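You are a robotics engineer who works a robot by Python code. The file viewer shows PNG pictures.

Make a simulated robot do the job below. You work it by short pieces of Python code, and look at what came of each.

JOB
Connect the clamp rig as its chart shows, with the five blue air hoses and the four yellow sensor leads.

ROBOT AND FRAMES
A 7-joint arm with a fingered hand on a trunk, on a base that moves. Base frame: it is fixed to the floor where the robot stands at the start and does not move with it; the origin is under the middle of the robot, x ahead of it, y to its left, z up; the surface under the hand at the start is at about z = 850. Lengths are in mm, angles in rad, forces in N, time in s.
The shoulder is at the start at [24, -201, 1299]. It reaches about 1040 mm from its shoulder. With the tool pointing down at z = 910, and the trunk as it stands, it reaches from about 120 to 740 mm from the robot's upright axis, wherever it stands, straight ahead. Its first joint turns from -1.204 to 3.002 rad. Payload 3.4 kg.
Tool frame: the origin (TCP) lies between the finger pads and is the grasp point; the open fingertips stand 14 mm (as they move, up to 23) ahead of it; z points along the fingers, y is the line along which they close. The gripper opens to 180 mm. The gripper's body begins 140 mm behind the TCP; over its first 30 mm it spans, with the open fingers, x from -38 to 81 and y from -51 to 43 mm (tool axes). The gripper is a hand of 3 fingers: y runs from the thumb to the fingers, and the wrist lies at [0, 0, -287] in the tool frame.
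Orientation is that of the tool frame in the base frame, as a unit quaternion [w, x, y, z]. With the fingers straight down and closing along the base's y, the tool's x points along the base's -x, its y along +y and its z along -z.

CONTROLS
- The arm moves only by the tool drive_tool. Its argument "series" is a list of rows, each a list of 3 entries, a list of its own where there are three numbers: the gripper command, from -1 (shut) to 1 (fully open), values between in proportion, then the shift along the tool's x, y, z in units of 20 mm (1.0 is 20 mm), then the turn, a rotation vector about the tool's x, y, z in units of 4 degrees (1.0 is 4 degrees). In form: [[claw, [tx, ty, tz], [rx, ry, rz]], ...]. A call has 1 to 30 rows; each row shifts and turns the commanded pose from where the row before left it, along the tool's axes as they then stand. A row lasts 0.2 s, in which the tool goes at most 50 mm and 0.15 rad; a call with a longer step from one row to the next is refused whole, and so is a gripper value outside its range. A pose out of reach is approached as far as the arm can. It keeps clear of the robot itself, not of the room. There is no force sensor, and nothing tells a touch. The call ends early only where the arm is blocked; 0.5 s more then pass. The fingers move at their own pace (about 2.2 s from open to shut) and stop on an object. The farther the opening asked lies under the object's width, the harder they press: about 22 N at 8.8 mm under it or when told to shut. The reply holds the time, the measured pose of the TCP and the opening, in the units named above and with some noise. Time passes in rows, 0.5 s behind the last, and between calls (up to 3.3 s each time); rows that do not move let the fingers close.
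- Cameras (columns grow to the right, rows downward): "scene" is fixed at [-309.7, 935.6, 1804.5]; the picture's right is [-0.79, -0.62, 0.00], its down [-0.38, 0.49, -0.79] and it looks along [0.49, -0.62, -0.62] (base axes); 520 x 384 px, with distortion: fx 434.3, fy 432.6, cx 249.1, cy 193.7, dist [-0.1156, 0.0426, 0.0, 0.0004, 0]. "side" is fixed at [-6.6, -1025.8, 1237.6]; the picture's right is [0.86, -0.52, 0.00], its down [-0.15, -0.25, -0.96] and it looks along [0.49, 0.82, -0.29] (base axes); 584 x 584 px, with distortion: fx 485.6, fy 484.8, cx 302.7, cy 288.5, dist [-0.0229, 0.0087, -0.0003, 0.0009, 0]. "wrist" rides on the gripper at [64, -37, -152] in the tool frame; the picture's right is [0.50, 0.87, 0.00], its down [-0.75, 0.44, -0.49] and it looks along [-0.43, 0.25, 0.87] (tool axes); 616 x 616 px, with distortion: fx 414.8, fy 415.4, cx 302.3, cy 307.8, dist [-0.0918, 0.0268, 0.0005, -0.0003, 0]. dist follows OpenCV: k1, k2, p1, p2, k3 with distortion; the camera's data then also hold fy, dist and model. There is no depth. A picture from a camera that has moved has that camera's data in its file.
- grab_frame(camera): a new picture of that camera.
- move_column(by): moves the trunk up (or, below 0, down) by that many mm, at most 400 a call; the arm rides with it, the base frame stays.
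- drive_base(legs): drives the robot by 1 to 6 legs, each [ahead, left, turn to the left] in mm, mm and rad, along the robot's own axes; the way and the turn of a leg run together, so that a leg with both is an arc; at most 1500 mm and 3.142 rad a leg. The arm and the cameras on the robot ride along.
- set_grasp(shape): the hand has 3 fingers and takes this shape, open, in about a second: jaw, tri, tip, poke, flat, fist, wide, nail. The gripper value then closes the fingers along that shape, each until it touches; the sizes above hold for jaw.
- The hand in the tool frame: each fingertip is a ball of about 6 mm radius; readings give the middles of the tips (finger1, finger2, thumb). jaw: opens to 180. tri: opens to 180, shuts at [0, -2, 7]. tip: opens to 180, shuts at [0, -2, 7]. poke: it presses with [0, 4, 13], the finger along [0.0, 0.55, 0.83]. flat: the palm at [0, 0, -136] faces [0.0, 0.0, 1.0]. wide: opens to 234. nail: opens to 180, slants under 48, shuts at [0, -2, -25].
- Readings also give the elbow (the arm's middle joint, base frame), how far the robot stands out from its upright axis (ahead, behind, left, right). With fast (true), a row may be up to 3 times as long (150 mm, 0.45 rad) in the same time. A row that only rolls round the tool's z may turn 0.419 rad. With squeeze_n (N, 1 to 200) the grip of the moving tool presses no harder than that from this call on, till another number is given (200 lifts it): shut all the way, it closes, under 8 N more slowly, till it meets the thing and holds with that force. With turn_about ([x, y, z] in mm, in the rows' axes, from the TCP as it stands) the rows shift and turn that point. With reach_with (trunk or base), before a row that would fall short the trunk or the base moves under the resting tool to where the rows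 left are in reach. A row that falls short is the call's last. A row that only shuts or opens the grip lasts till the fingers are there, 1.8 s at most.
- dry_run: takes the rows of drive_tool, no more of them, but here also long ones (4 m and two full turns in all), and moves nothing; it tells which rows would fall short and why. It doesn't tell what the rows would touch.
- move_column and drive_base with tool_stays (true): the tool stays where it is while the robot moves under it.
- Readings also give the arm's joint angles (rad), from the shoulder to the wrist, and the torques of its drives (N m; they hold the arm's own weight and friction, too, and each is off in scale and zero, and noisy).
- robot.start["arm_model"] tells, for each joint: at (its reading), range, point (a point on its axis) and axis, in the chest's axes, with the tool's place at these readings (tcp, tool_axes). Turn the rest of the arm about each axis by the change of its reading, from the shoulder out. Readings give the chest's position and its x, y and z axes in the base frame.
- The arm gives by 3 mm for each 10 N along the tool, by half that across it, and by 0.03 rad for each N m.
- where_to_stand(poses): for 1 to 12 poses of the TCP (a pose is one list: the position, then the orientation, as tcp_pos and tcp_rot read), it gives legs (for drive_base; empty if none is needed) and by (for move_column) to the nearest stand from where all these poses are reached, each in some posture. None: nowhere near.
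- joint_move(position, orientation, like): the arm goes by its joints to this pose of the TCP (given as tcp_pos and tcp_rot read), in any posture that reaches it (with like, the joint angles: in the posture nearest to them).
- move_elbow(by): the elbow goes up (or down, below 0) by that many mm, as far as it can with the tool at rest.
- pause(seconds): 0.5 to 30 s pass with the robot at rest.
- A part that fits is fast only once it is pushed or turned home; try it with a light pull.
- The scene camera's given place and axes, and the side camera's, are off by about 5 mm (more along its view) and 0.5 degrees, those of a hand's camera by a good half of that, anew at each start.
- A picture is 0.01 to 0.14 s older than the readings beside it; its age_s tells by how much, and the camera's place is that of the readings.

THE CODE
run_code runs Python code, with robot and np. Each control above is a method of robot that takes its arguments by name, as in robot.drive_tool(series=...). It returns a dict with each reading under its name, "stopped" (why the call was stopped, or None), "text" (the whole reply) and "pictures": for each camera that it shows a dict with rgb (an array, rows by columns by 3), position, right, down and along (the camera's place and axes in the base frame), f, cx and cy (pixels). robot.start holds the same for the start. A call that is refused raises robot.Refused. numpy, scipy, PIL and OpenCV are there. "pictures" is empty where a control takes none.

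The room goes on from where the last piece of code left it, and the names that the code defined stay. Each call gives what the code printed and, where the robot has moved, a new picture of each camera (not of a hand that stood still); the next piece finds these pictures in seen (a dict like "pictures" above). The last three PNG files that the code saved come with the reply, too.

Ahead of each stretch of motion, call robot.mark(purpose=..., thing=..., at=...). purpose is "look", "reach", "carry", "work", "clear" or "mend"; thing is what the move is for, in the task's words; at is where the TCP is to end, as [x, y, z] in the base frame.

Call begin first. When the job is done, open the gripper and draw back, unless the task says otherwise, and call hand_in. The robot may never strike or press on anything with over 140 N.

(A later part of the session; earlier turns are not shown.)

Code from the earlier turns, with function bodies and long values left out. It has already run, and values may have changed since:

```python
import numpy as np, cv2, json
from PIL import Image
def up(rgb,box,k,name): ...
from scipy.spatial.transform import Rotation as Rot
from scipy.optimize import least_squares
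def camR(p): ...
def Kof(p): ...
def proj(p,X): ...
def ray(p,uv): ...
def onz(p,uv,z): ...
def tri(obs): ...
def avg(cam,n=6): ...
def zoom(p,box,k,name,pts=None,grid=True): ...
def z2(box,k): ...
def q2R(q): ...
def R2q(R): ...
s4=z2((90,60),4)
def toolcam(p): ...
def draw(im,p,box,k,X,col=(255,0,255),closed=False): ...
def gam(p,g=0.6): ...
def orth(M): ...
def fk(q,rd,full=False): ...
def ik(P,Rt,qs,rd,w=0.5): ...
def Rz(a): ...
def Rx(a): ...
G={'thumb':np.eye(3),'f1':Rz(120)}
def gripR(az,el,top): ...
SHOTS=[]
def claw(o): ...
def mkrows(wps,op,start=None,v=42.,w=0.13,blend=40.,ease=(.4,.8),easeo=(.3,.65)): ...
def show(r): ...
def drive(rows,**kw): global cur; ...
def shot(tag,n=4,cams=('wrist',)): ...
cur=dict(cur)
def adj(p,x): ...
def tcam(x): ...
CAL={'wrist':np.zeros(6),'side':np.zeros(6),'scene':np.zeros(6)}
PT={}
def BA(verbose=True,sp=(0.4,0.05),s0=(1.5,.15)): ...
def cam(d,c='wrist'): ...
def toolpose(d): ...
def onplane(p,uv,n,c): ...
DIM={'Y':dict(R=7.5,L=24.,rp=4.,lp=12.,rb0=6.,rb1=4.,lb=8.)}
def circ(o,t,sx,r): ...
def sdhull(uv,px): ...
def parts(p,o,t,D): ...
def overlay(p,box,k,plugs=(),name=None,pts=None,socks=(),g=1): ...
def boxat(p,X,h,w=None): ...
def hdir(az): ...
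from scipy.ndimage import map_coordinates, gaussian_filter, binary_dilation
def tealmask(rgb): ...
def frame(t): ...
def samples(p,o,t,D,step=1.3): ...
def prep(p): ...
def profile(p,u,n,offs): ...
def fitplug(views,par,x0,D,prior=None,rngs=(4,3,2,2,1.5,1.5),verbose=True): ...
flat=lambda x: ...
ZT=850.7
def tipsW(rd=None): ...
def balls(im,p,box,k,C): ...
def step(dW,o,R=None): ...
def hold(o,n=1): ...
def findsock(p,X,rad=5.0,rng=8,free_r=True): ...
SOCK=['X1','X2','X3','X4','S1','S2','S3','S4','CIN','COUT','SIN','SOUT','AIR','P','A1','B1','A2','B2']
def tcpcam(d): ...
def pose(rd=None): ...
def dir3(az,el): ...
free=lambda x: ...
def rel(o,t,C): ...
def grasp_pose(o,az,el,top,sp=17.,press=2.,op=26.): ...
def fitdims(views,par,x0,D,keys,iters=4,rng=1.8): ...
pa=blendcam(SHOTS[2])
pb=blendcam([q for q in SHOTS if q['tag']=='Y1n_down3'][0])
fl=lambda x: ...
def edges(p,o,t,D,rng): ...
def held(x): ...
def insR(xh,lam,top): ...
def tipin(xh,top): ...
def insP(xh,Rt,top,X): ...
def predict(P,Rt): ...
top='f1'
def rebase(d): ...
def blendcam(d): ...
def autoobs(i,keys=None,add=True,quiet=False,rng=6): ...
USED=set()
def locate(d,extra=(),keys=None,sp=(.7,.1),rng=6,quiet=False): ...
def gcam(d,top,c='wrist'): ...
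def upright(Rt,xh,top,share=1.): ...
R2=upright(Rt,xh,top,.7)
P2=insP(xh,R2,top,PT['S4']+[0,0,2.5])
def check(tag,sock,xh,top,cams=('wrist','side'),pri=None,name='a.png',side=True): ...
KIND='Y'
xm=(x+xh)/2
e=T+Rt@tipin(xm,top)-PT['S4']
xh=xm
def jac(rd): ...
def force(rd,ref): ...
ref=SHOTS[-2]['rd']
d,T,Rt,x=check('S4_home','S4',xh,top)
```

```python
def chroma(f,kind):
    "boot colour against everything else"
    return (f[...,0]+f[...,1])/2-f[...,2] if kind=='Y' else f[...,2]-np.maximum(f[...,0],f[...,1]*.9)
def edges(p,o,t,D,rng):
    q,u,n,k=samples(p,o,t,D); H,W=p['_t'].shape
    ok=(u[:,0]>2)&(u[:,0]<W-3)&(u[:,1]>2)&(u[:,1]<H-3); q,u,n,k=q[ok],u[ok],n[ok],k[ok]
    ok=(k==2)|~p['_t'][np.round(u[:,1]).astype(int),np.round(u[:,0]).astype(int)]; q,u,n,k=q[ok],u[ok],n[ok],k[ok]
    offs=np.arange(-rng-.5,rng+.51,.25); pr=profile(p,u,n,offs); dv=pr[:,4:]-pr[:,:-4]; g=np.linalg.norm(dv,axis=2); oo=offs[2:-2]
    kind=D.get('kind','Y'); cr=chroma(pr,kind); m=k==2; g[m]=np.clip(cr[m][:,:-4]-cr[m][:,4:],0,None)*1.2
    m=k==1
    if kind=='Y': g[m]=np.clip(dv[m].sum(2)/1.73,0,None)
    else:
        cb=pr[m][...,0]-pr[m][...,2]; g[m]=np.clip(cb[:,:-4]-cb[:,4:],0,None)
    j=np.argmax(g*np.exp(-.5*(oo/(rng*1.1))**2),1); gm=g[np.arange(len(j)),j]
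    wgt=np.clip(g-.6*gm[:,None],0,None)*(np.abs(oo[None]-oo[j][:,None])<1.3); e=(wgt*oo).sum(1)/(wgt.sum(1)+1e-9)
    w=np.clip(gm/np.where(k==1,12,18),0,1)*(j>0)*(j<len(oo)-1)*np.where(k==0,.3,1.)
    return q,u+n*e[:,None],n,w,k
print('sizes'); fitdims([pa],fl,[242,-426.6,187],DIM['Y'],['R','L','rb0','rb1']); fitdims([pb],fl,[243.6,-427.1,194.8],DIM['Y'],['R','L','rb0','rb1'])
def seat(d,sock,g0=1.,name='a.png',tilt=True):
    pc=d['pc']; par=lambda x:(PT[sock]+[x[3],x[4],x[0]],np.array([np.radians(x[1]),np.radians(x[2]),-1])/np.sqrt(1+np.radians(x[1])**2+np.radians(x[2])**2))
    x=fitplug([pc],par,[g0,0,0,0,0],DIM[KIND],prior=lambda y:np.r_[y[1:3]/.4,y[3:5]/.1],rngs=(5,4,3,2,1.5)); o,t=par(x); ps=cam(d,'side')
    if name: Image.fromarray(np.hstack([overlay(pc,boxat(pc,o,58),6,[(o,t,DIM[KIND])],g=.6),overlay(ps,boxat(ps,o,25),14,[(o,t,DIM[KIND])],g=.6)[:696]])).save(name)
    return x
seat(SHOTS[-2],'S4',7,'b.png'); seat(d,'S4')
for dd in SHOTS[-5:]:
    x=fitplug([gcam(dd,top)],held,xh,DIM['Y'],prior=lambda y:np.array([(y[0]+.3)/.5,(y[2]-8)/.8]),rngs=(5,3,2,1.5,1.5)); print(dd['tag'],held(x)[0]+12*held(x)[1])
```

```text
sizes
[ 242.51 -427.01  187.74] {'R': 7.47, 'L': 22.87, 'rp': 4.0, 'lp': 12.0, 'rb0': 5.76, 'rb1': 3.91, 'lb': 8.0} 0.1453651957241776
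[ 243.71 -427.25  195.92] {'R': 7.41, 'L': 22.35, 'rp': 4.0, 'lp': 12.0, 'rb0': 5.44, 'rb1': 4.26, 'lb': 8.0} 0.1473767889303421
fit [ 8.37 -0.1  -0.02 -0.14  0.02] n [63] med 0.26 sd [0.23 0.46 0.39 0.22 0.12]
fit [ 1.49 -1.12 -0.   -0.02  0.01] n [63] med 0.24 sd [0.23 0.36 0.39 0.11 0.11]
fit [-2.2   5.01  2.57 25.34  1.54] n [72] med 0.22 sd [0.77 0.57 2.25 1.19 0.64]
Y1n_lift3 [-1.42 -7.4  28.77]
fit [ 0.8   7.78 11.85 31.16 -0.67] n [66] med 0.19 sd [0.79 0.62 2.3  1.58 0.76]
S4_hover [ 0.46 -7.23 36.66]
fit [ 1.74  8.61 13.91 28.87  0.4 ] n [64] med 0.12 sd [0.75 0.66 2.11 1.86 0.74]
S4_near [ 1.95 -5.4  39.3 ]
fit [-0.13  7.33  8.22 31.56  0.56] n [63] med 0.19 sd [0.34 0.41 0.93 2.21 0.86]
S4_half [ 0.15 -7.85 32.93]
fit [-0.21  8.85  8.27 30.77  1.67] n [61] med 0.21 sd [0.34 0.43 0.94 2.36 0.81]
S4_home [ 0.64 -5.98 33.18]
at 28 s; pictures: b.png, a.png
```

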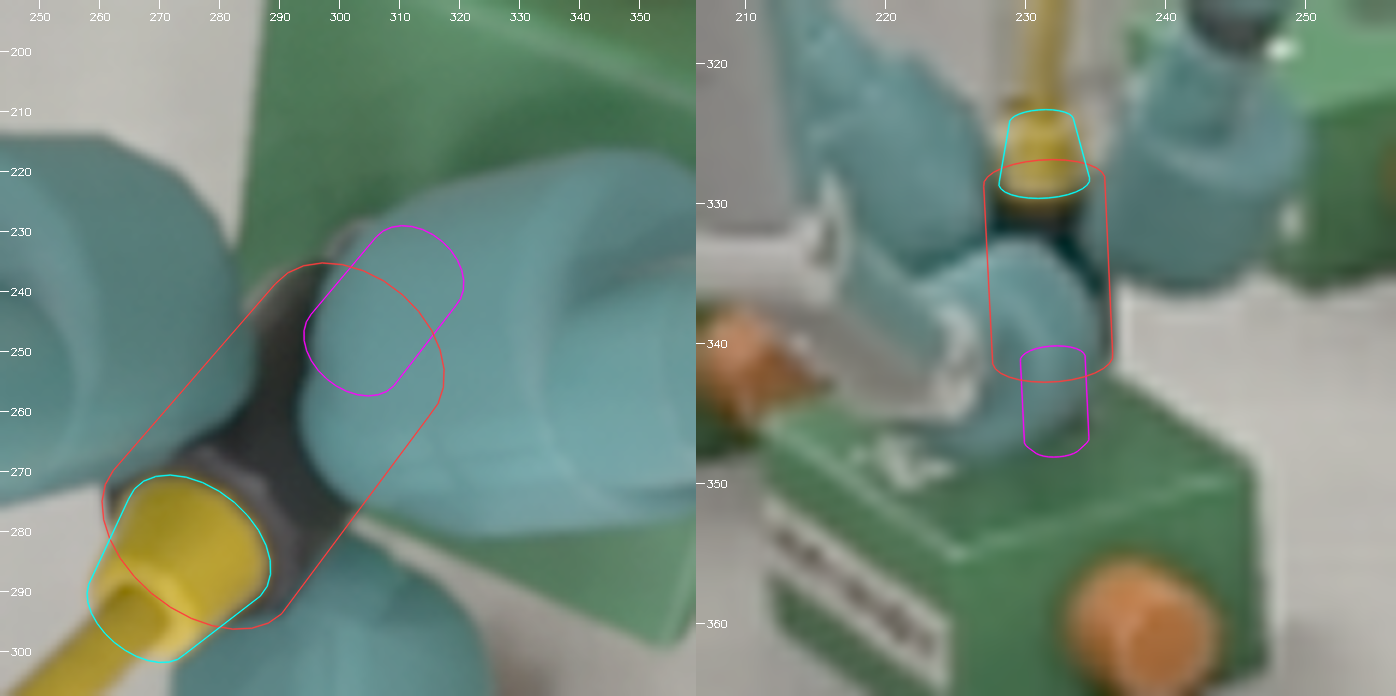

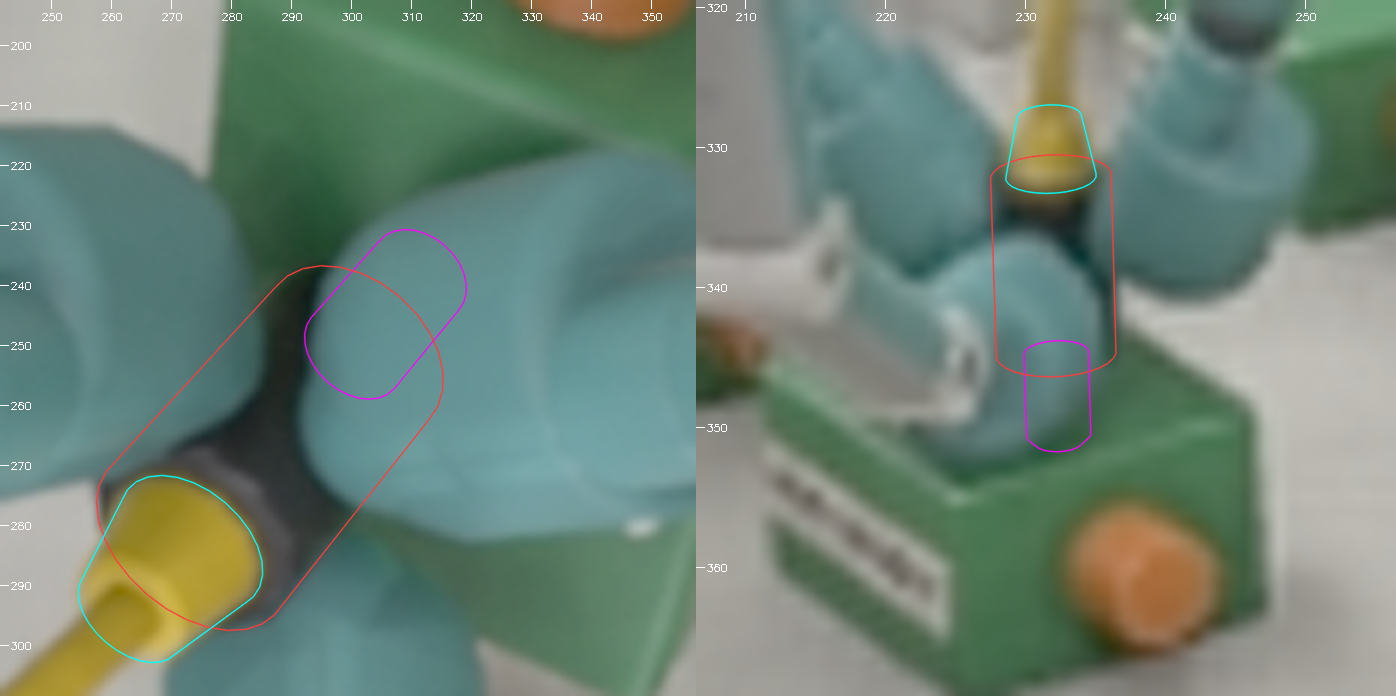

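```python
def edges(p,o,t,D,rng):
    q,u,n,k=samples(p,o,t,D); H,W=p['_t'].shape
    ok=(u[:,0]>2)&(u[:,0]<W-3)&(u[:,1]>2)&(u[:,1]<H-3); q,u,n,k=q[ok],u[ok],n[ok],k[ok]
    ok=(k==2)|~p['_t'][np.round(u[:,1]).astype(int),np.round(u[:,0]).astype(int)]; q,u,n,k=q[ok],u[ok],n[ok],k[ok]
    offs=np.arange(-rng-.5,rng+.51,.25); pr=profile(p,u,n,offs); dv=pr[:,4:]-pr[:,:-4]; g=np.linalg.norm(dv,axis=2); oo=offs[2:-2]
    kind=D.get('kind','Y'); cr=chroma(pr,kind); m=k==2; gc=np.clip(cr[m][:,:-4]-cr[m][:,4:],0,None)*1.2
    g[m]=gc if rng>1.9 else g[m]*(gc.max(1,keepdims=True)>4)
    m=k==1
    if kind=='Y': g[m]=np.clip(dv[m].sum(2)/1.73,0,None)
    else:
        cb=pr[m][...,0]-pr[m][...,2]; gc=np.clip(cb[:,:-4]-cb[:,4:],0,None); g[m]=gc if rng>1.9 else g[m]*(gc.max(1,keepdims=True)>4)
    j=np.argmax(g*np.exp(-.5*(oo/(rng*1.1))**2),1); gm=g[np.arange(len(j)),j]
    wgt=np.clip(g-.6*gm[:,None],0,None)*(np.abs(oo[None]-oo[j][:,None])<1.3); e=(wgt*oo).sum(1)/(wgt.sum(1)+1e-9)
    w=np.clip(gm/np.where(k==1,12,18),0,1)*(j>0)*(j<len(oo)-1)*np.where(k==0,.3,1.)
    return q,u+n*e[:,None],n,w,k
def fitplug(views,par,x0,D,prior=None,rngs=(4,3,2,1.5,1.5),verbose=True):
    x=np.array(x0,float); [prep(p) for p in views]
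    for rng in rngs:
        o0,t0=par(x); E=[edges(p,o0,t0,D,rng) for p in views]; c=.6 if rng<2.5 else 1.5
        def f(y):
            o,t=par(y); Rm=Rot.from_rotvec(np.cross(t0,t)).as_matrix(); r=[]
            for p,(q,u,n,w,k) in zip(views,E):
                if len(q):
                    e=((proj(p,o+q@Rm.T)-u)*n).sum(1); r.append(w*np.sign(e)*c*np.sqrt(np.log1p((e/c)**2)))
            return np.concatenate(r+([prior(y)] if prior else []))
        r=least_squares(f,x); x=r.x
    fitplug.n=[int(e[3].sum()) for e in E]; fitplug.med=float(np.median(np.abs(r.fun)))
    if verbose: print('fit',x,'n',fitplug.n,'med %.2f'%fitplug.med,'sd',np.sqrt(np.diag(np.linalg.pinv(r.jac.T@r.jac))))
    return x
fitdims([pa],fl,[242,-426.6,187],DIM['Y'],['R','L','rb0','rb1']); fitdims([pb],fl,[243.6,-427.1,194.8],DIM['Y'],['R','L','rb0','rb1'])
seat(SHOTS[-2],'S4',8,None); seat(SHOTS[-1],'S4',1,None)
r=drive([step([0,0,-2],13,Rt),step([0,0,-2],13,Rt)]); print('F',force(cur,ref))
d=rebase(shot('S4_home2',4,('wrist','side'))); T,Rt,pc=locate(d); print(T); seat(d,'S4',1)
```

```text
[ 242.48 -426.93  187.07] {'R': 7.44, 'L': 23.57, 'rp': 4.0, 'lp': 12.0, 'rb0': 5.59, 'rb1': 3.91, 'lb': 8.0} 0.1733389068789568
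[ 243.68 -427.1   194.47] {'R': 7.41, 'L': 23.52, 'rp': 4.0, 'lp': 12.0, 'rb0': 5.6, 'rb1': 3.92, 'lb': 8.0} 0.17492006062708362
fit [ 8.44 -0.04 -0.05 -0.03  0.02] n [63] med 0.24 sd [0.22 0.24 0.37 0.09 0.1 ]
fit [ 1.73 -0.8   0.24  0.09 -0.02] n [62] med 0.22 sd [0.21 0.24 0.37 0.09 0.1 ]
t 29.2 stopped None tcp [281.2, -300.9, 910.5] [0.26, -0.61, 0.748, 0.035] open 18.3 tips [[4.2, 1.2, 4.0], [-11.9, 4.7, 5.9], [-0.4, -12.5, 5.8]]
   q [1.778, 2.072, -2.201, 2.34, -1.665, 0.859, 0.407] tq [-4.63, -2.57, 3.6, 1.63, -0.84, 0.82, 0.11] elbow [-129.2, -549.6, 1243.1] chest [4.0, -6.2, 1293.9]
F [ 0.06  1.29 11.37]
locate ['X1', 'S2', 'COUT', 'SIN', 'SOUT'] shift [ 0.17 -0.01  0.13] turn [-0.1  -0.01  0.05] res [[0.1, 0.1], [0.0, -0.2], [0.2, 0.1], [-0.1, 0.0], [-0.2, -0.0]]
[ 280.61 -300.02  910.23]
fit [ 0.11 -0.33  0.07  0.04 -0.  ] n [60] med 0.19 sd [0.21 0.24 0.37 0.09 0.1 ]
at 29 s; pictures: scene, wrist, side, a.png
```

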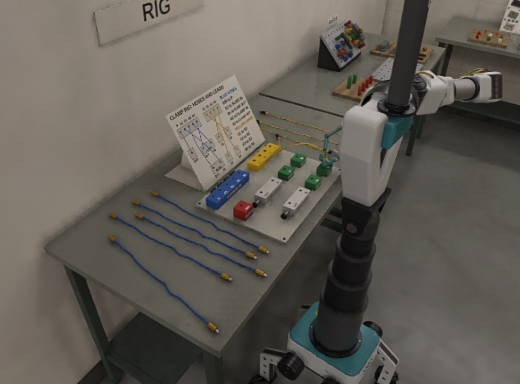

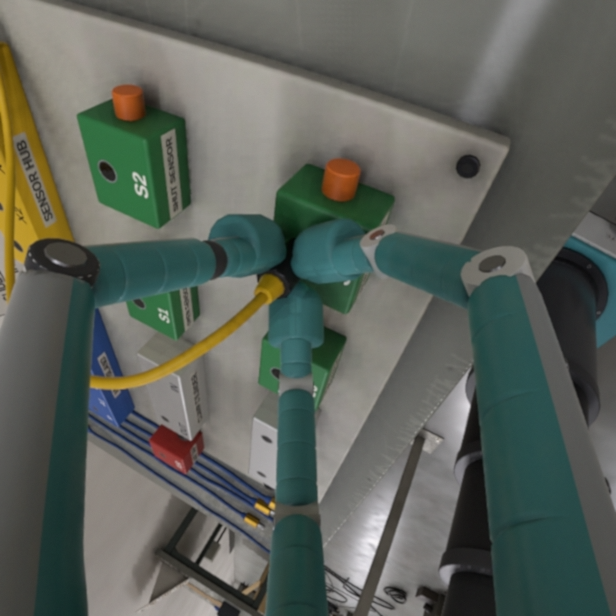

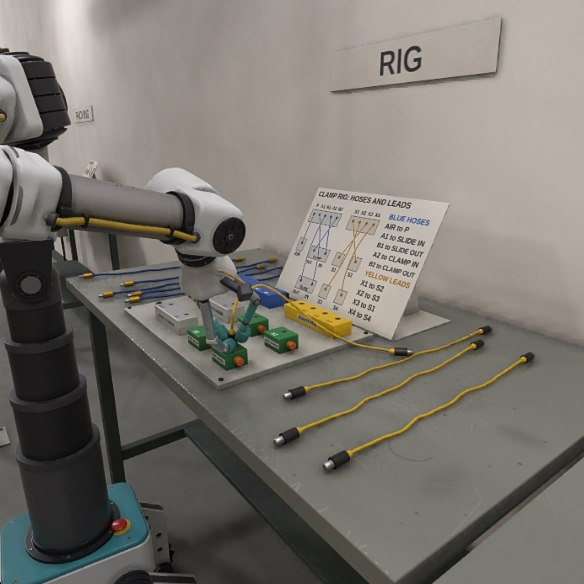

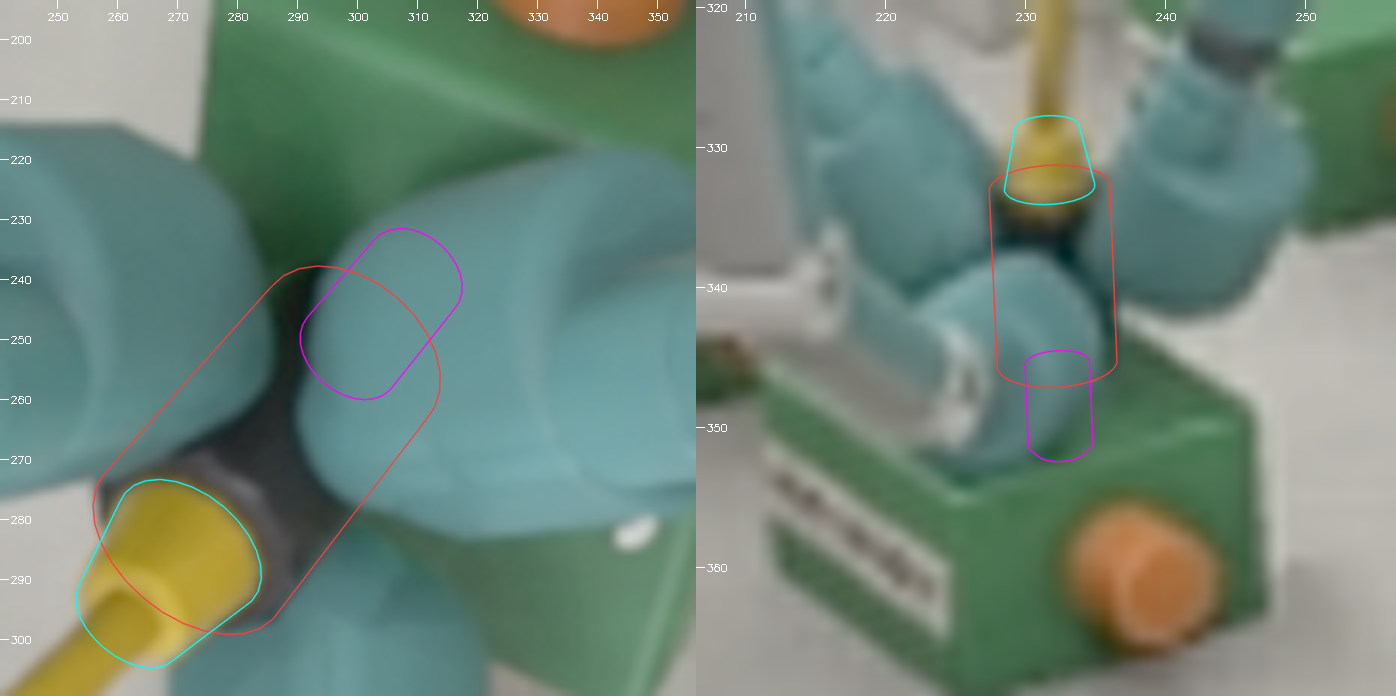

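```python
robot.mark(purpose="work",thing="light pull on the yellow lead's plug in S4",at=(T+[0,0,6]).tolist())
r=drive([step([0,0,6],13,Rt),step([0,0,6.5],13,Rt)]); print('F',force(cur,ref))
d=rebase(shot('S4_pull',4,('wrist','side'))); T,Rt,pc=locate(d); print(T); seat(d,'S4',0)
```

```text
t 30.2 stopped None tcp [281.2, -299.8, 914.5] [0.254, -0.61, 0.75, 0.038] open 16.9 tips [[4.5, 1.5, 4.0], [-11.9, 7.7, 5.9], [-0.4, -12.5, 5.8]]
   q [1.78, 2.058, -2.206, 2.34, -1.677, 0.862, 0.429] tq [1.34, -2.91, 10.35, 6.57, 1.89, -1.64, 0.1] elbow [-124.7, -553.2, 1251.2] chest [6.1, -8.2, 1300.4]
F [  1.47   2.68 -13.35]
locate ['S2', 'COUT', 'SIN', 'SOUT'] shift [ 0.92 -0.78 -0.19] turn [ 0.02 -0.05  0.03] res [[0.0, -0.1], [0.1, 0.1], [-0.1, -0.1], [-0.0, 0.0]]
[ 281.43 -299.85  914.74]
fit [ 1.12  0.58 -0.19 -0.11  0.04] n [59] med 0.20 sd [0.23 0.24 0.38 0.09 0.1 ]
at 30 s; pictures: scene, wrist, side, a.png
```

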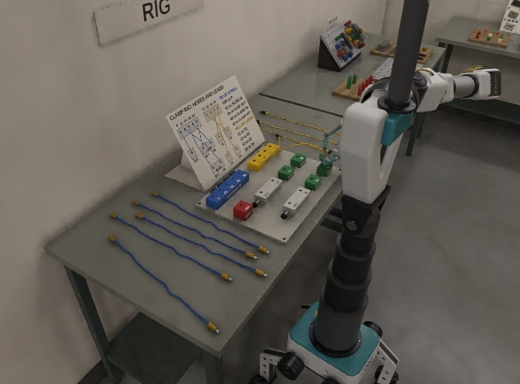

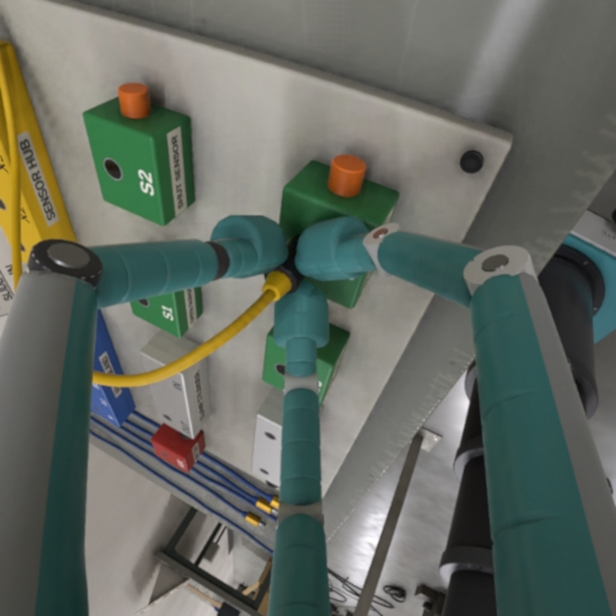

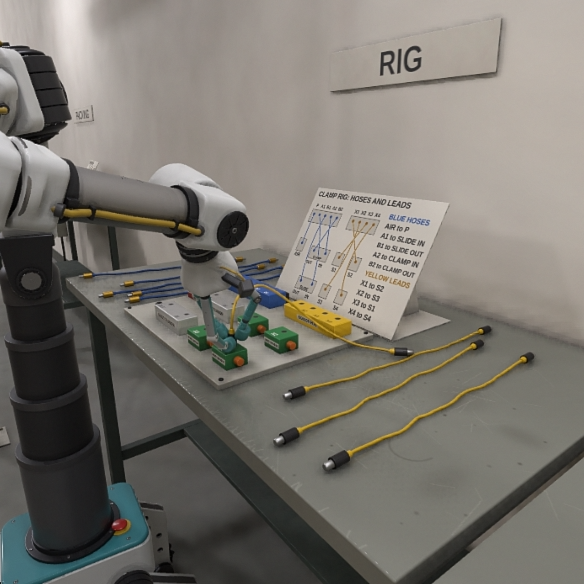

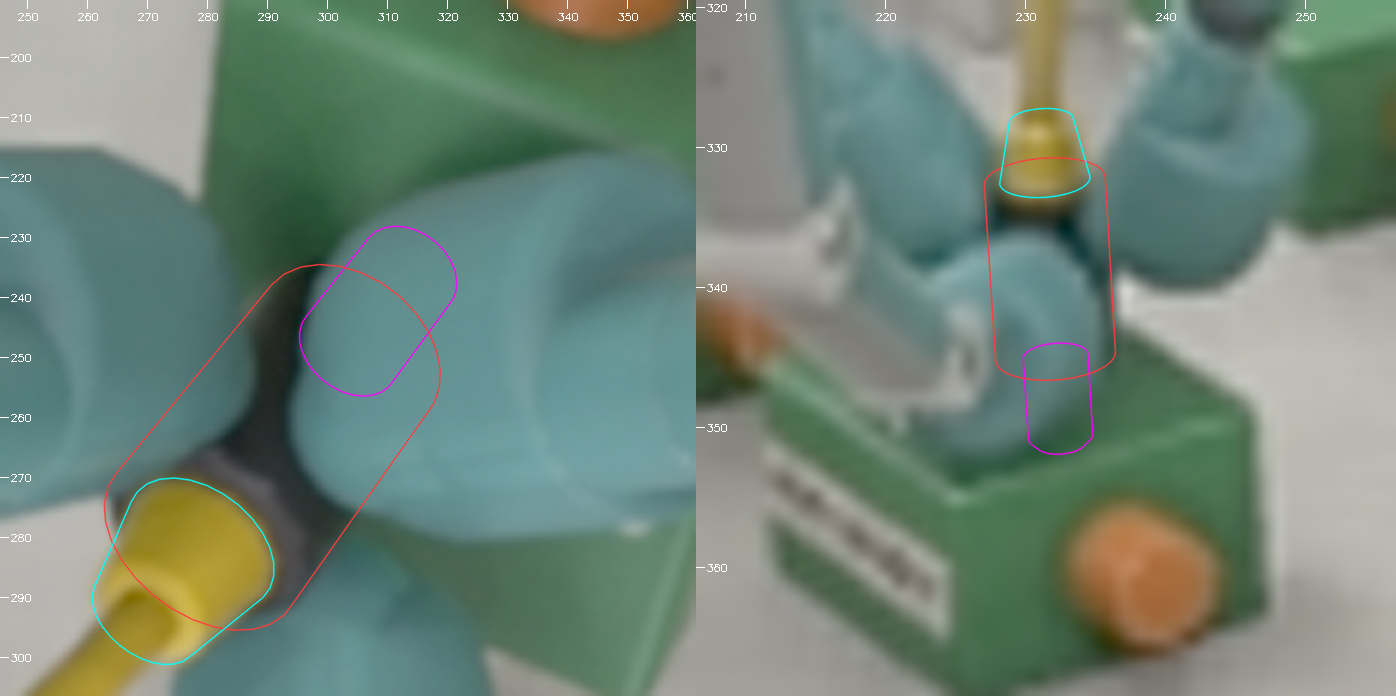

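```python
r=drive([step([0,0,-3],13,Rt),step([0,0,-3],13,Rt)]); print('F',force(cur,ref))
d=rebase(shot('S4_rest',4,('wrist','side'))); T,Rt,pc=locate(d); print(T); seat(d,'S4',0)
ps=cam(d,'side'); psc=adj(avg('scene',4)[0],CAL['scene'])
o0=onz(ps,(405.5,352.3),858.3); print(o0)
x=fitplug([ps],fl,[*o0[:2],-40],DIM['Y'],rngs=(3,2,1.5,1.5)); o,t=fl(x)
Image.fromarray(np.hstack([overlay(ps,boxat(ps,o,25,40),10,[(o,t,DIM['Y'])],g=.7),overlay(psc,boxat(psc,o,25,40),10,[(o,t,DIM['Y'])],g=.7)])).save('b.png')
```

```text
t 31.3 stopped None tcp [279.8, -299.9, 912.7] [0.258, -0.608, 0.75, 0.036] open 16.3 tips [[6.8, 2.6, 6.0], [-11.9, 7.7, 5.9], [-0.4, -12.5, 5.8]]
   q [1.777, 2.058, -2.213, 2.337, -1.677, 0.846, 0.421] tq [-2.26, -1.94, 6.19, 4.44, 0.57, -0.16, 0.04] elbow [-126.1, -553.5, 1252.8] chest [3.9, -7.4, 1300.8]
F [ 1.65  1.42 -0.28]
locate ['S2', 'COUT', 'SIN', 'SOUT'] shift [ 1.26 -0.73  0.35] turn [-0.01 -0.05  0.01] res [[-0.0, -0.1], [0.2, 0.2], [-0.2, -0.1], [-0.0, 0.1]]
[ 281.19 -299.55  913.42]
fit [ 1.36  0.31 -0.2  -0.06  0.03] n [70] med 0.20 sd [0.22 0.24 0.37 0.08 0.1 ]
[ 580.16 -415.45  858.3 ]
fit [ 583.78 -414.73  -41.64] n [38] med 0.13 sd [1.05 1.73 6.66]
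at 31 s; pictures: scene, wrist, side, a.png, b.png
```

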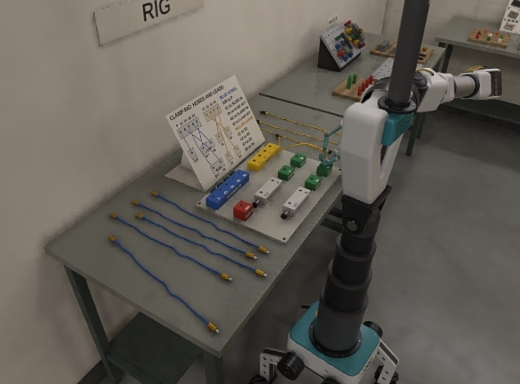

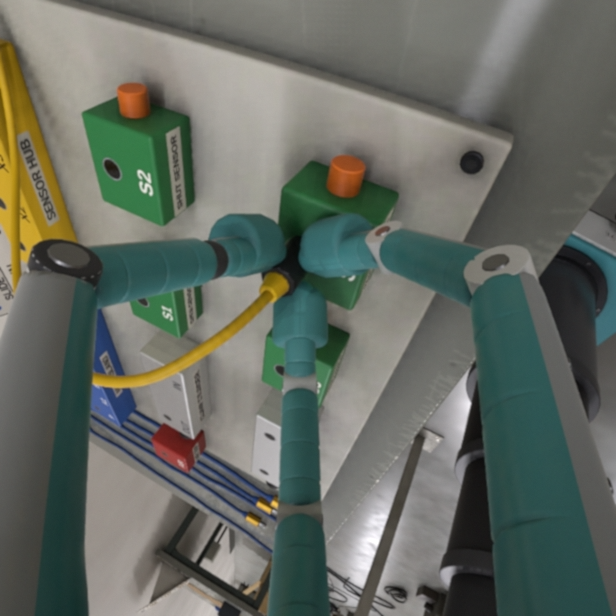

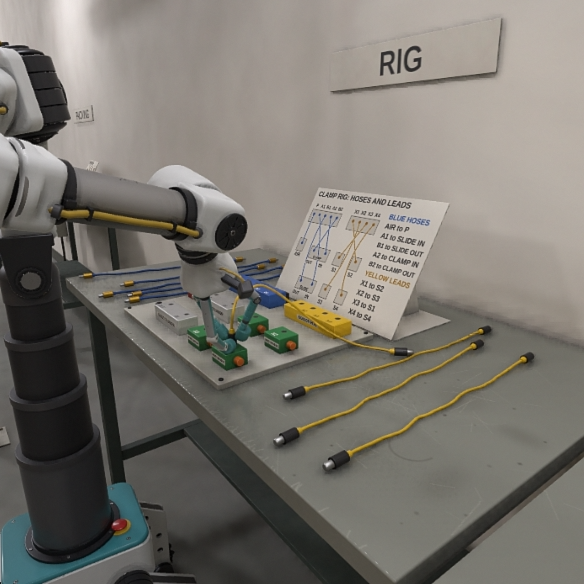

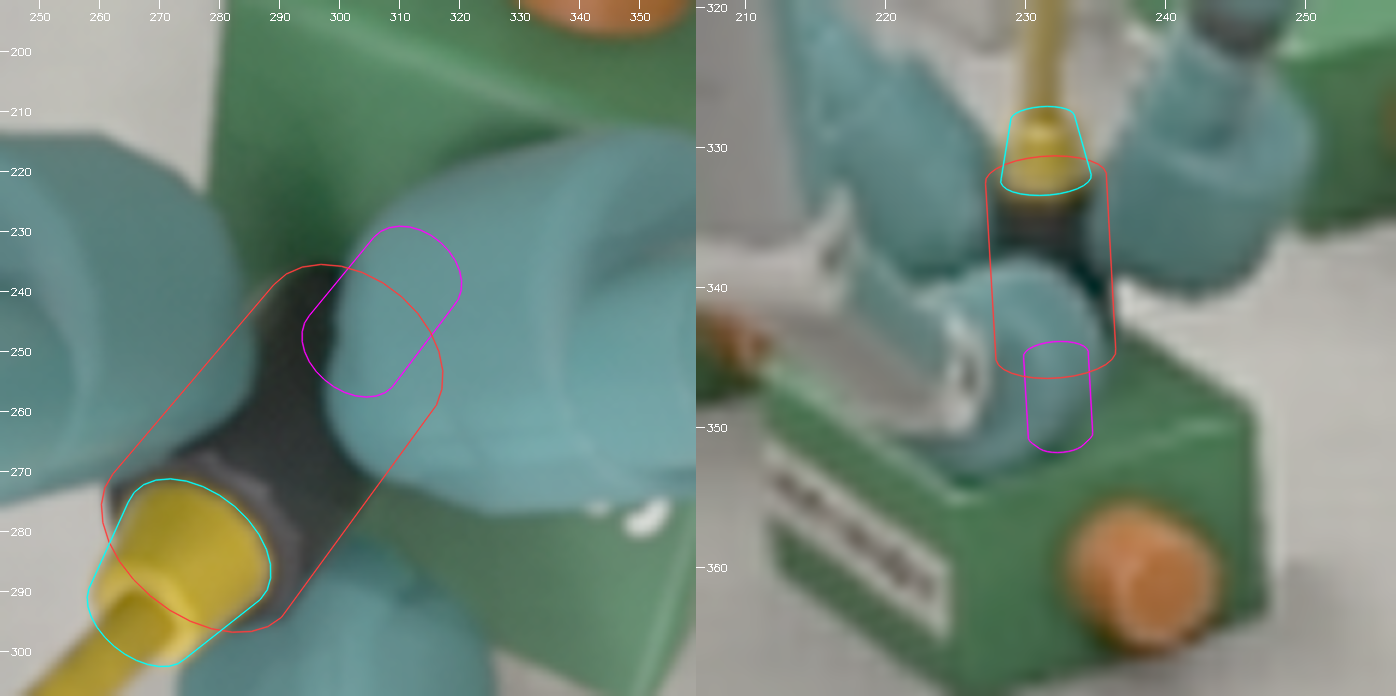

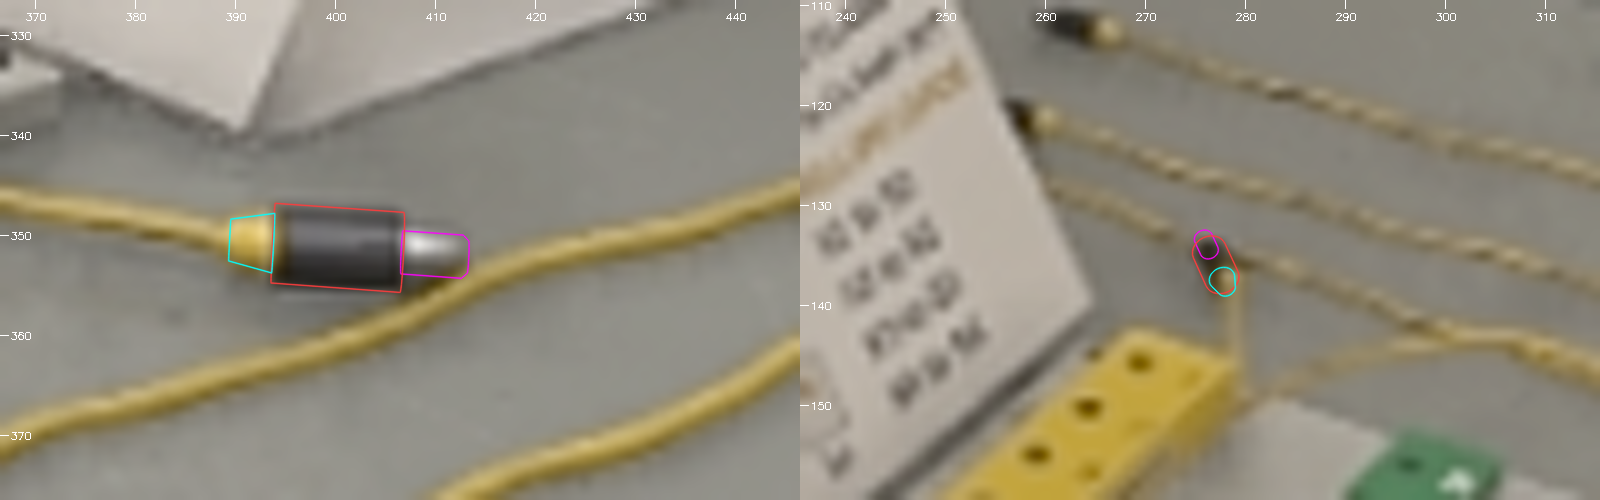

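```python
robot.mark(purpose="work",thing="push the yellow lead's plug into S4",at=(T-[0,0,4]).tolist())
r=drive([step([0,0,-4],13,Rt),step([0,0,-4.5],13,Rt)]); print('F',force(cur,ref))
d=rebase(shot('S4_home3',4,('wrist','side'))); T,Rt,pc=locate(d); print(T); xs=seat(d,'S4',0,None)
def release(Rt,up=7.,back=45.,op=34.,extra=(0,0,12)):
    b=-Rt[:,2]*back+np.array(extra)
    return [step([0,0,up],13,Rt),step([0,0,1.5],op-8,Rt),step(b*.12+[0,0,2],op,Rt),step(b*.33,op,Rt),step(b*.35,op+8,Rt),step(b*.2,op+16,Rt)]
robot.mark(purpose="clear",thing="yellow lead's plug in S4",at=(T-Rt[:,2]*45+[0,0,20]).tolist())
r=drive(release(Rt))
d=rebase(shot('S4_left',4,('wrist','side','scene'))); USED.add('S4'); T,Rt,pc=locate(d); seat(d,'S4',0)
```

```text
t 32.2 stopped None tcp [280.5, -299.2, 909.8] [0.261, -0.609, 0.748, 0.035] open 17.9 tips [[3.4, 1.5, 4.0], [-12.5, 5.7, 6.4], [-0.4, -12.5, 5.8]]
   q [1.768, 2.049, -2.236, 2.323, -1.682, 0.815, 0.412] tq [-4.57, -2.58, 2.67, 1.73, -0.8, 0.73, 0.06] elbow [-125.2, -551.7, 1255.2] chest [2.1, -7.0, 1305.2]
F [-1.25 -0.68 14.02]
locate ['X1', 'S2', 'COUT', 'SIN', 'SOUT'] shift [ 0.8  -0.18  0.09] turn [-0.04 -0.05  0.06] res [[0.0, 0.0], [0.0, -0.1], [0.1, 0.1], [-0.2, -0.0], [-0.1, 0.0]]
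[ 281.02 -299.57  909.62]
fit [ 0.53 -0.02 -0.11 -0.01  0.01] n [63] med 0.21 sd [0.21 0.24 0.37 0.09 0.1 ]
t 34.0 stopped None tcp [265.3, -315.9, 965.2] [0.258, -0.609, 0.749, 0.037] open 49.4 tips [[26.9, 14.4, 7.6], [-27.1, 16.4, 7.5], [-0.2, -32.6, 6.3]]
   q [1.749, 2.175, -2.04, 2.379, -1.553, 0.99, 0.335] tq [-3.25, -1.56, 7.33, 3.74, 0.92, -0.31, 0.06] elbow [-167.7, -533.5, 1260.3] chest [3.9, -6.3, 1307.1]
locate ['X1', 'X2', 'X3', 'X4', 'S2', 'CIN', 'COUT', 'SOUT', 'A2'] shift [ 0.26 -0.63 -0.73] turn [0.02 0.02 0.08] res [[0.4, 0.2], [0.1, -0.1], [0.0, -0.1], [-0.2, 0.0], [0.1, -0.1], [-0.2, -0.1], [-0.0, 0.0], [-0.2, -0.0], [0.0, 0.1]]
fit [ 0.16 -0.1  -0.2  -0.03  0.  ] n [127] med 0.15 sd [0.23 0.25 0.34 0.07 0.1 ]
at 34 s; pictures: scene, wrist, side, a.png
```

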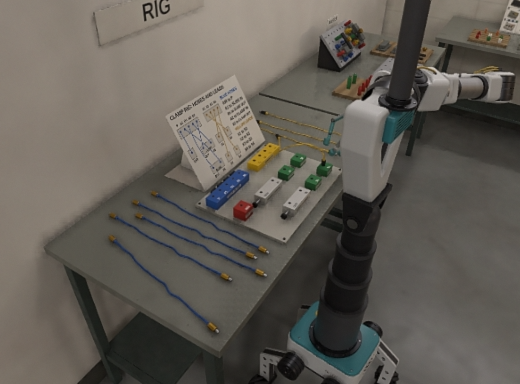

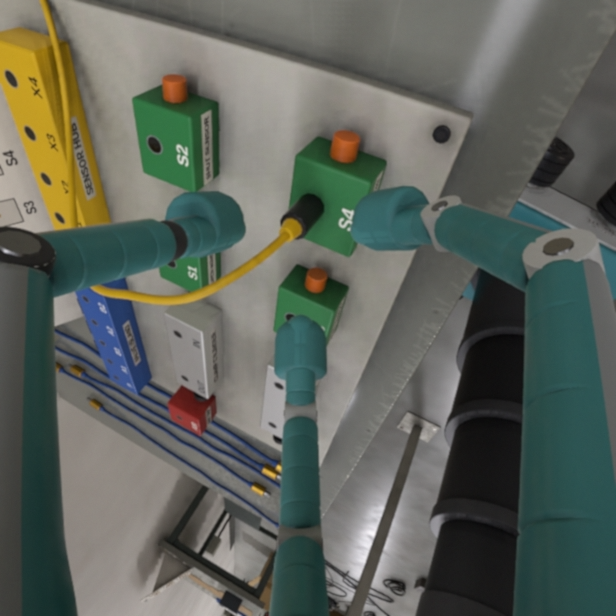

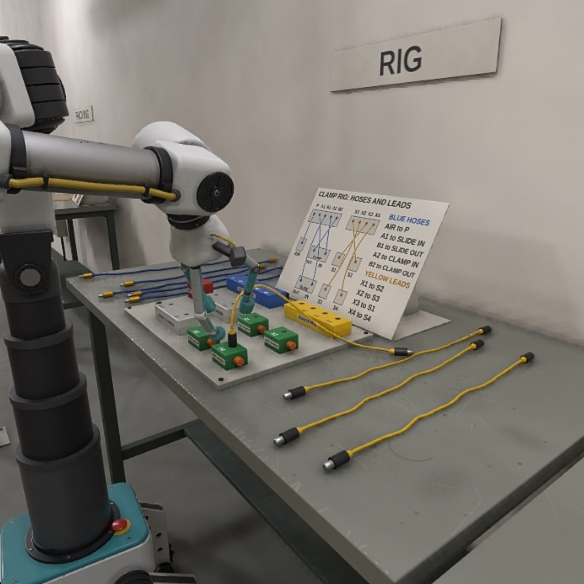

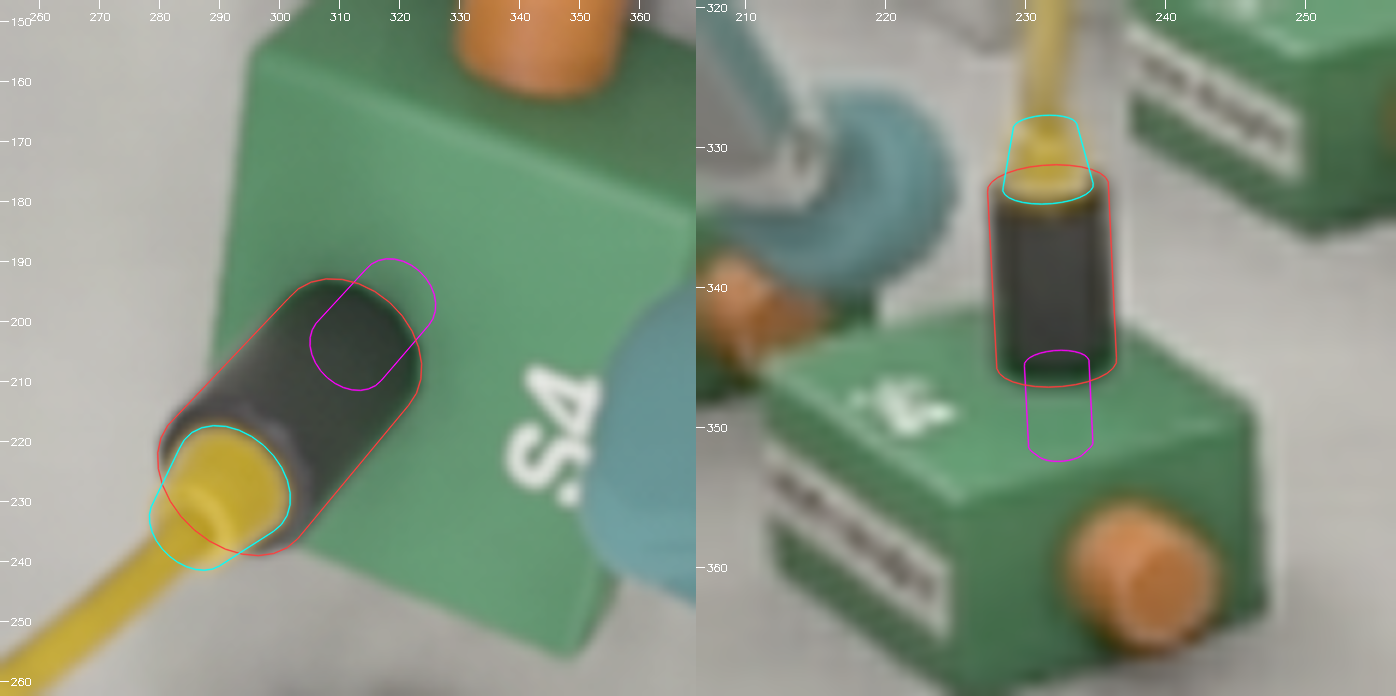

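```python
from scipy.ndimage import distance_transform_edt, white_tophat
from scipy.interpolate import CubicSpline
def ridge(p,kind,size):
    f=gaussian_filter(p['rgb'].astype(float),(.5,.5,0)); c=chroma(f,kind); return white_tophat(c,size=size)
def trace(views,ctrl,kind='Y',L=None,sizes=(15,9,7),th=(14,12,7),fixed=(0,-1),it=(12,6,3)):
    "fit a spline through ctrl (ends fixed) to the cable's colour ridge in the views"
    ctrl=np.array(ctrl,float); n=len(ctrl); fr=[i for i in range(n) if i not in [f%n for f in fixed]]; u=np.linspace(0,1,n); uu=np.linspace(0,1,90)
    DT=[distance_transform_edt(ridge(p,kind,sz)<t_) for p,sz,t_ in zip(views,sizes,th)]
    def curve(x):
        c=ctrl.copy(); c[fr]=x.reshape(-1,3); return CubicSpline(u,c)(uu)
    x=ctrl[fr].ravel()
    for cs in it:
        def f(x):
            C=curve(x); out=[]
            for p,dt in zip(views,DT):
                uv=proj(p,C); z=(C-p['position'])@p['along']; H,W=dt.shape; ins=(z>40)&(uv[:,0]>0)&(uv[:,0]<W-1)&(uv[:,1]>0)&(uv[:,1]<H-1)
                e=map_coordinates(dt,[np.clip(uv[:,1],0,H-1),np.clip(uv[:,0],0,W-1)],order=1)*np.abs(z)/p['f']; out.append(ins*cs*np.sqrt(np.log1p((e/cs)**2))*.5)
            sg=np.linalg.norm(np.diff(C,axis=0),axis=1); out+=[np.diff(C,2,axis=0).ravel()*1.5,(sg-sg.mean())*2,np.clip(ZT+2-C[:,2],0,None)]
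            if L: out.append([(sg.sum()-L)*.3])
            return np.concatenate(out)
        x=least_squares(f,x,diff_step=1e-4,max_nfev=40).x
    C=curve(x); print('length',np.linalg.norm(np.diff(C,axis=0),axis=1).sum().round()); return C
def showcab(Cs,items,name):
    ims=[]
    for p,box,k in items:
        im=zoom(gam(p,.75),box,k,None)
        for C in Cs:
            ok=(C-p['position'])@p['along']>40
            for q in proj(p,C[ok])[::2]:
                if np.abs(q).max()<2000: cv2.circle(im,(int((q[0]-box[0]+.5)*k),int((q[1]-box[1]+.5)*k)),1,(255,0,255),-1)
        ims.append(im)
    h=max(i.shape[0] for i in ims); Image.fromarray(np.hstack([np.pad(i,((0,h-i.shape[0]),(0,0),(0,0))) for i in ims])).save(name)
ps=cam(d,'side'); psc=cam(d,'scene')
x=fitplug([ps,psc],fl,[583.8,-414.7,-42],DIM['Y'],rngs=(2,1.5,1.5)); of,tf=fl(x)
C1=trace([pc,ps,psc],[PT['S4']+[0,0,32],[295,-288,985],[350,-272,1000],[405,-268,960],[455,-285,915],[500,-330,875],of-32*tf]); print(C1[::8])
showcab([C1],[(ps,(200,250,430,390),4),(psc,(240,110,350,200),6)],'a.png')
```

```text
fit [ 583.7  -414.49  -39.83] n [37, 11] med 0.19 sd [0.92 1.54 6.25]
length 439.0
[[ 288.23 -292.7   924.73]
 [ 290.18 -297.74  961.79]
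 [ 312.5  -289.22  989.72]
 [ 344.96 -274.74 1001.97]
 [ 377.44 -261.9   992.11]
 [ 404.88 -256.68  962.71]
 [ 430.96 -262.18  931.59]
 [ 457.52 -278.19  907.33]
 [ 483.25 -300.95  886.1 ]
 [ 507.82 -328.    868.04]
 [ 531.87 -358.08  857.09]
 [ 556.06 -389.95  857.29]]
at 34 s; pictures: a.png
```

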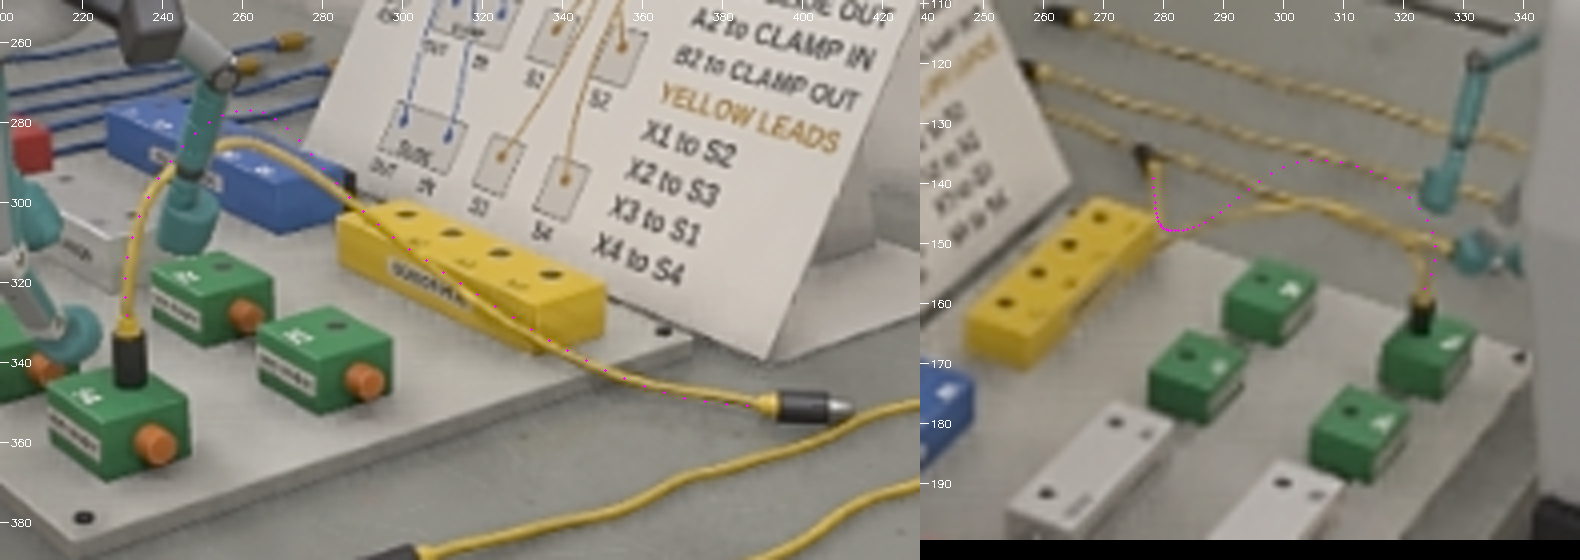

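```python
C1=trace([pc,ps,psc],[PT['S4']+[0,0,32],[300,-282,972],[352,-258,984],[410,-245,945],[460,-268,897],[510,-330,866],of-32*tf],it=(4,3,2)); print(C1[::8])
showcab([C1],[(ps,(200,250,430,390),4),(psc,(240,110,350,200),6)],'a.png')
def handsph(o):
    f=lambda a:np.array([np.interp(o,[4,28,69,180],a[0]),np.interp(o,[4,28,69,180],a[1])])
    ch=[np.array([o/2+6,7.]),f([[35,45.7,62.7,92.6],[-22,-20,-23,-29]]),f([[52.6,59.7,69,76],[-68,-70.5,-75,-78]]),np.array([28,-134.])]; S=[];N=[]
    for nm,a in(('f1',30),('f2',150),('th',-90)):
        u=np.array([np.cos(np.radians(a)),np.sin(np.radians(a))])
        for j,(n,r0,r1) in enumerate([(6,6,7),(7,7,9),(8,9,10)]):
            for w in np.linspace(0,1,n,endpoint=False):
                c=ch[j]*(1-w)+ch[j+1]*w; S.append([*(u*c[0]),c[1],r0*(1-w)+r1*w]); N.append(nm+'dmp'[j])
    for a in range(0,360,40): S.append([28*np.cos(np.radians(a)),28*np.sin(np.radians(a)),-150,16]); N.append('palm')
    for z,r in[(-175,38),(-205,33),(-235,36),(-287,55)]: S.append([0,0,z,r]); N.append('wrist')
    S+=[[64,-37,-152,14],[72,-42,-166,19]]; N+=['cam','cam']
    return np.array(S),np.array(N)
RA=np.degrees(np.arctan2(*(PT['S2']-PT['S4'])[[1,0]])); RR_=Rz(RA); print('rig turn',RA)
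def boxes():
    L={k:RR_.T@PT[k] for k in SOCK}; B={}
    for k in('S1','S2','S3','S4'): B[k]=(L[k]+[-28,-26,-32],L[k]+[14,26,0]); B[k+'nub']=(L[k]+[-14,-39,-23],L[k]+[0,-26,-9])
    B['hub']=(L['X4']+[-28,-28,-32],L['X1']+[14,28,0]); B['man']=(L['B2']+[-30,-28,-36],L['P']+[28,28,0])
    B['cl']=(L['CIN']+[-28,-22,-36],L['COUT']+[14,22,0]); B['sl']=(L['SIN']+[-28,-22,-36],L['SOUT']+[14,22,0]); B['air']=(L['AIR']+[-32,-27,-42],L['AIR']+[18,27,0])
    B['clrod']=(L['COUT']+[-20,22,-30],L['COUT']+[6,62,-6]); B['slrod']=(L['SOUT']+[-20,22,-30],L['SOUT']+[6,62,-6])
    c=RR_.T@PT['cFR']; B['plate']=(np.array([c[0],c[1],850]),np.array([c[0]+352,c[1]+505,861.5]))
    return B
BX=boxes(); CH0=np.array([604,-347,853.]); CHu=RR_@np.array([np.cos(np.radians(63)),0,np.sin(np.radians(63))]); CHv=RR_@[0,1,0.]
for q in [((303,222),(748,53)),((578,60),(1139,99)),((701,322),(965,510))]: print(tri([(cam(SHOTS[0],'scene'),s4(*q[0])),(cam(SHOTS[0],'side'),z2((70,170),3)(*q[1]))])[0])
CAB={'Y1':C1}
def clear(P,Rt,o,skip=()):
    S,N=handsph(o); C=P+S[:,:3]@Rt.T; r=S[:,3]; out={}
    def put(k,dv):
        j=np.argmin(dv); out[k]=(round(float(dv[j]),1),str(N[j]))
    Lc=C@RR_
    for k,(a,b) in BX.items(): put(k,np.linalg.norm(np.maximum(0,np.maximum(a-Lc,Lc-b)),axis=1)-r)
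    v=C-CH0; put('chart',np.linalg.norm(v-np.outer(np.clip(v@CHu,0,CHL),CHu)-np.outer(np.clip(v@CHv,0,CHW),CHv),axis=1)-r)
    put('table',C[:,2]-ZT-r)
    for k in USED:
        v=C-PT[k]; put('plug'+k,np.hypot(np.hypot(v[:,0],v[:,1]),np.maximum(0,v[:,2]-26))-7.5-r)
    for k,c in CAB.items(): put('~'+k,np.linalg.norm(C[:,None]-c[None],axis=2).min(1)-2.5-r)
    return {k:v for k,v in out.items() if k not in skip}
def near(P,Rt,o,lim=12,skip=()): return {k:v for k,v in sorted(clear(P,Rt,o,skip).items(),key=lambda kv:kv[1][0]) if v[0]<lim}
def pathclear(path,op,lim=12,skip=(),start=None):
    best={}; prev=start or pose(cur)
    for j,(P,Rt) in enumerate(path):
        o=op((j+1)/len(path)) if callable(op) else op
        for w in(.5,1.):
            for k,v in clear(prev[0]*(1-w)+P*w,orth(prev[1]*(1-w)+Rt*w),o,skip).items():
                if v[0]<lim and(k not in best or v[0]<best[k][0]): best[k]=(*v,j)
        prev=(P,Rt)
    return best
CHL,CHW=300,420
for el in(32,38,44):
    for az in(-40,-30,-22):
        Pg,Rg=grasp_pose(of,az,el,'f1',press=0); qq,e=ik(Pg,Rg,[1,1.4,-1.4,1.9,-1,.8,1.5],cur); print(el,az,near(Pg,Rg,26,skip=('table',)),qq,round(e,1))
```

```text
length 423.0
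[[ 288.23 -292.7   924.73]
 [ 302.35 -279.61  956.5 ]
 [ 328.   -259.25  973.98]
 [ 360.17 -240.06  977.28]
 [ 393.89 -230.4   966.52]
 [ 424.55 -234.79  944.55]
 [ 448.41 -251.04  918.9 ]
 [ 466.85 -275.22  895.59]
 [ 486.89 -302.35  878.14]
 [ 510.33 -330.31  867.21]
 [ 534.51 -359.42  861.2 ]
 [ 556.64 -390.05  858.49]]
rig turn 6.381214665587946
[ 707.04   78.43 1115.81]
[ 749.48 -336.12 1114.35]
[ 599.91 -352.28  855.3 ]
32 -40 {'~Y1': (-9.7, 'wrist'), 'hub': (-0.6, 'thp'), 'plate': (4.6, 'thm')} [ 0.04  0.59 -0.5   1.9  -0.46 -1.35  2.43] 0.0
32 -30 {'~Y1': (-0.9, 'wrist'), 'plate': (6.4, 'thm'), 'hub': (8.3, 'thp')} [ 0.3   1.06 -1.04  1.98 -0.28 -1.27  2.85] 0.0
32 -22 {'~Y1': (1.1, 'thm'), 'plate': (9.3, 'thm')} [ 0.4   1.2  -1.22  1.99 -0.32 -1.09  2.94] 0.0
38 -40 {'hub': (4.1, 'thp'), 'plate': (10.2, 'thm')} [ 0.31  0.91 -0.9   1.97 -0.13 -1.47  2.73] 0.0
38 -30 {'~Y1': (8.3, 'thd'), 'hub': (11.2, 'thp')} [ 0.48  1.13 -1.2   2.03 -0.09 -1.27  2.86] 0.0
38 -22 {'~Y1': (4.0, 'thd')} [ 0.54  1.23 -1.32  2.03 -0.13 -1.08  2.87] 0.0
44 -40 {'hub': (9.9, 'thp')} [ 0.54  1.03 -1.14  2.01  0.1  -1.46  2.83] 0.0
44 -30 {'~Y1': (8.2, 'thd')} [ 0.63  1.17 -1.31  2.05  0.09 -1.25  2.83] 0.0
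44 -22 {'~Y1': (4.0, 'thd')} [ 0.68  1.25 -1.39  2.05  0.06 -1.07  2.79] 0.0
at 34 s; pictures: a.png
```

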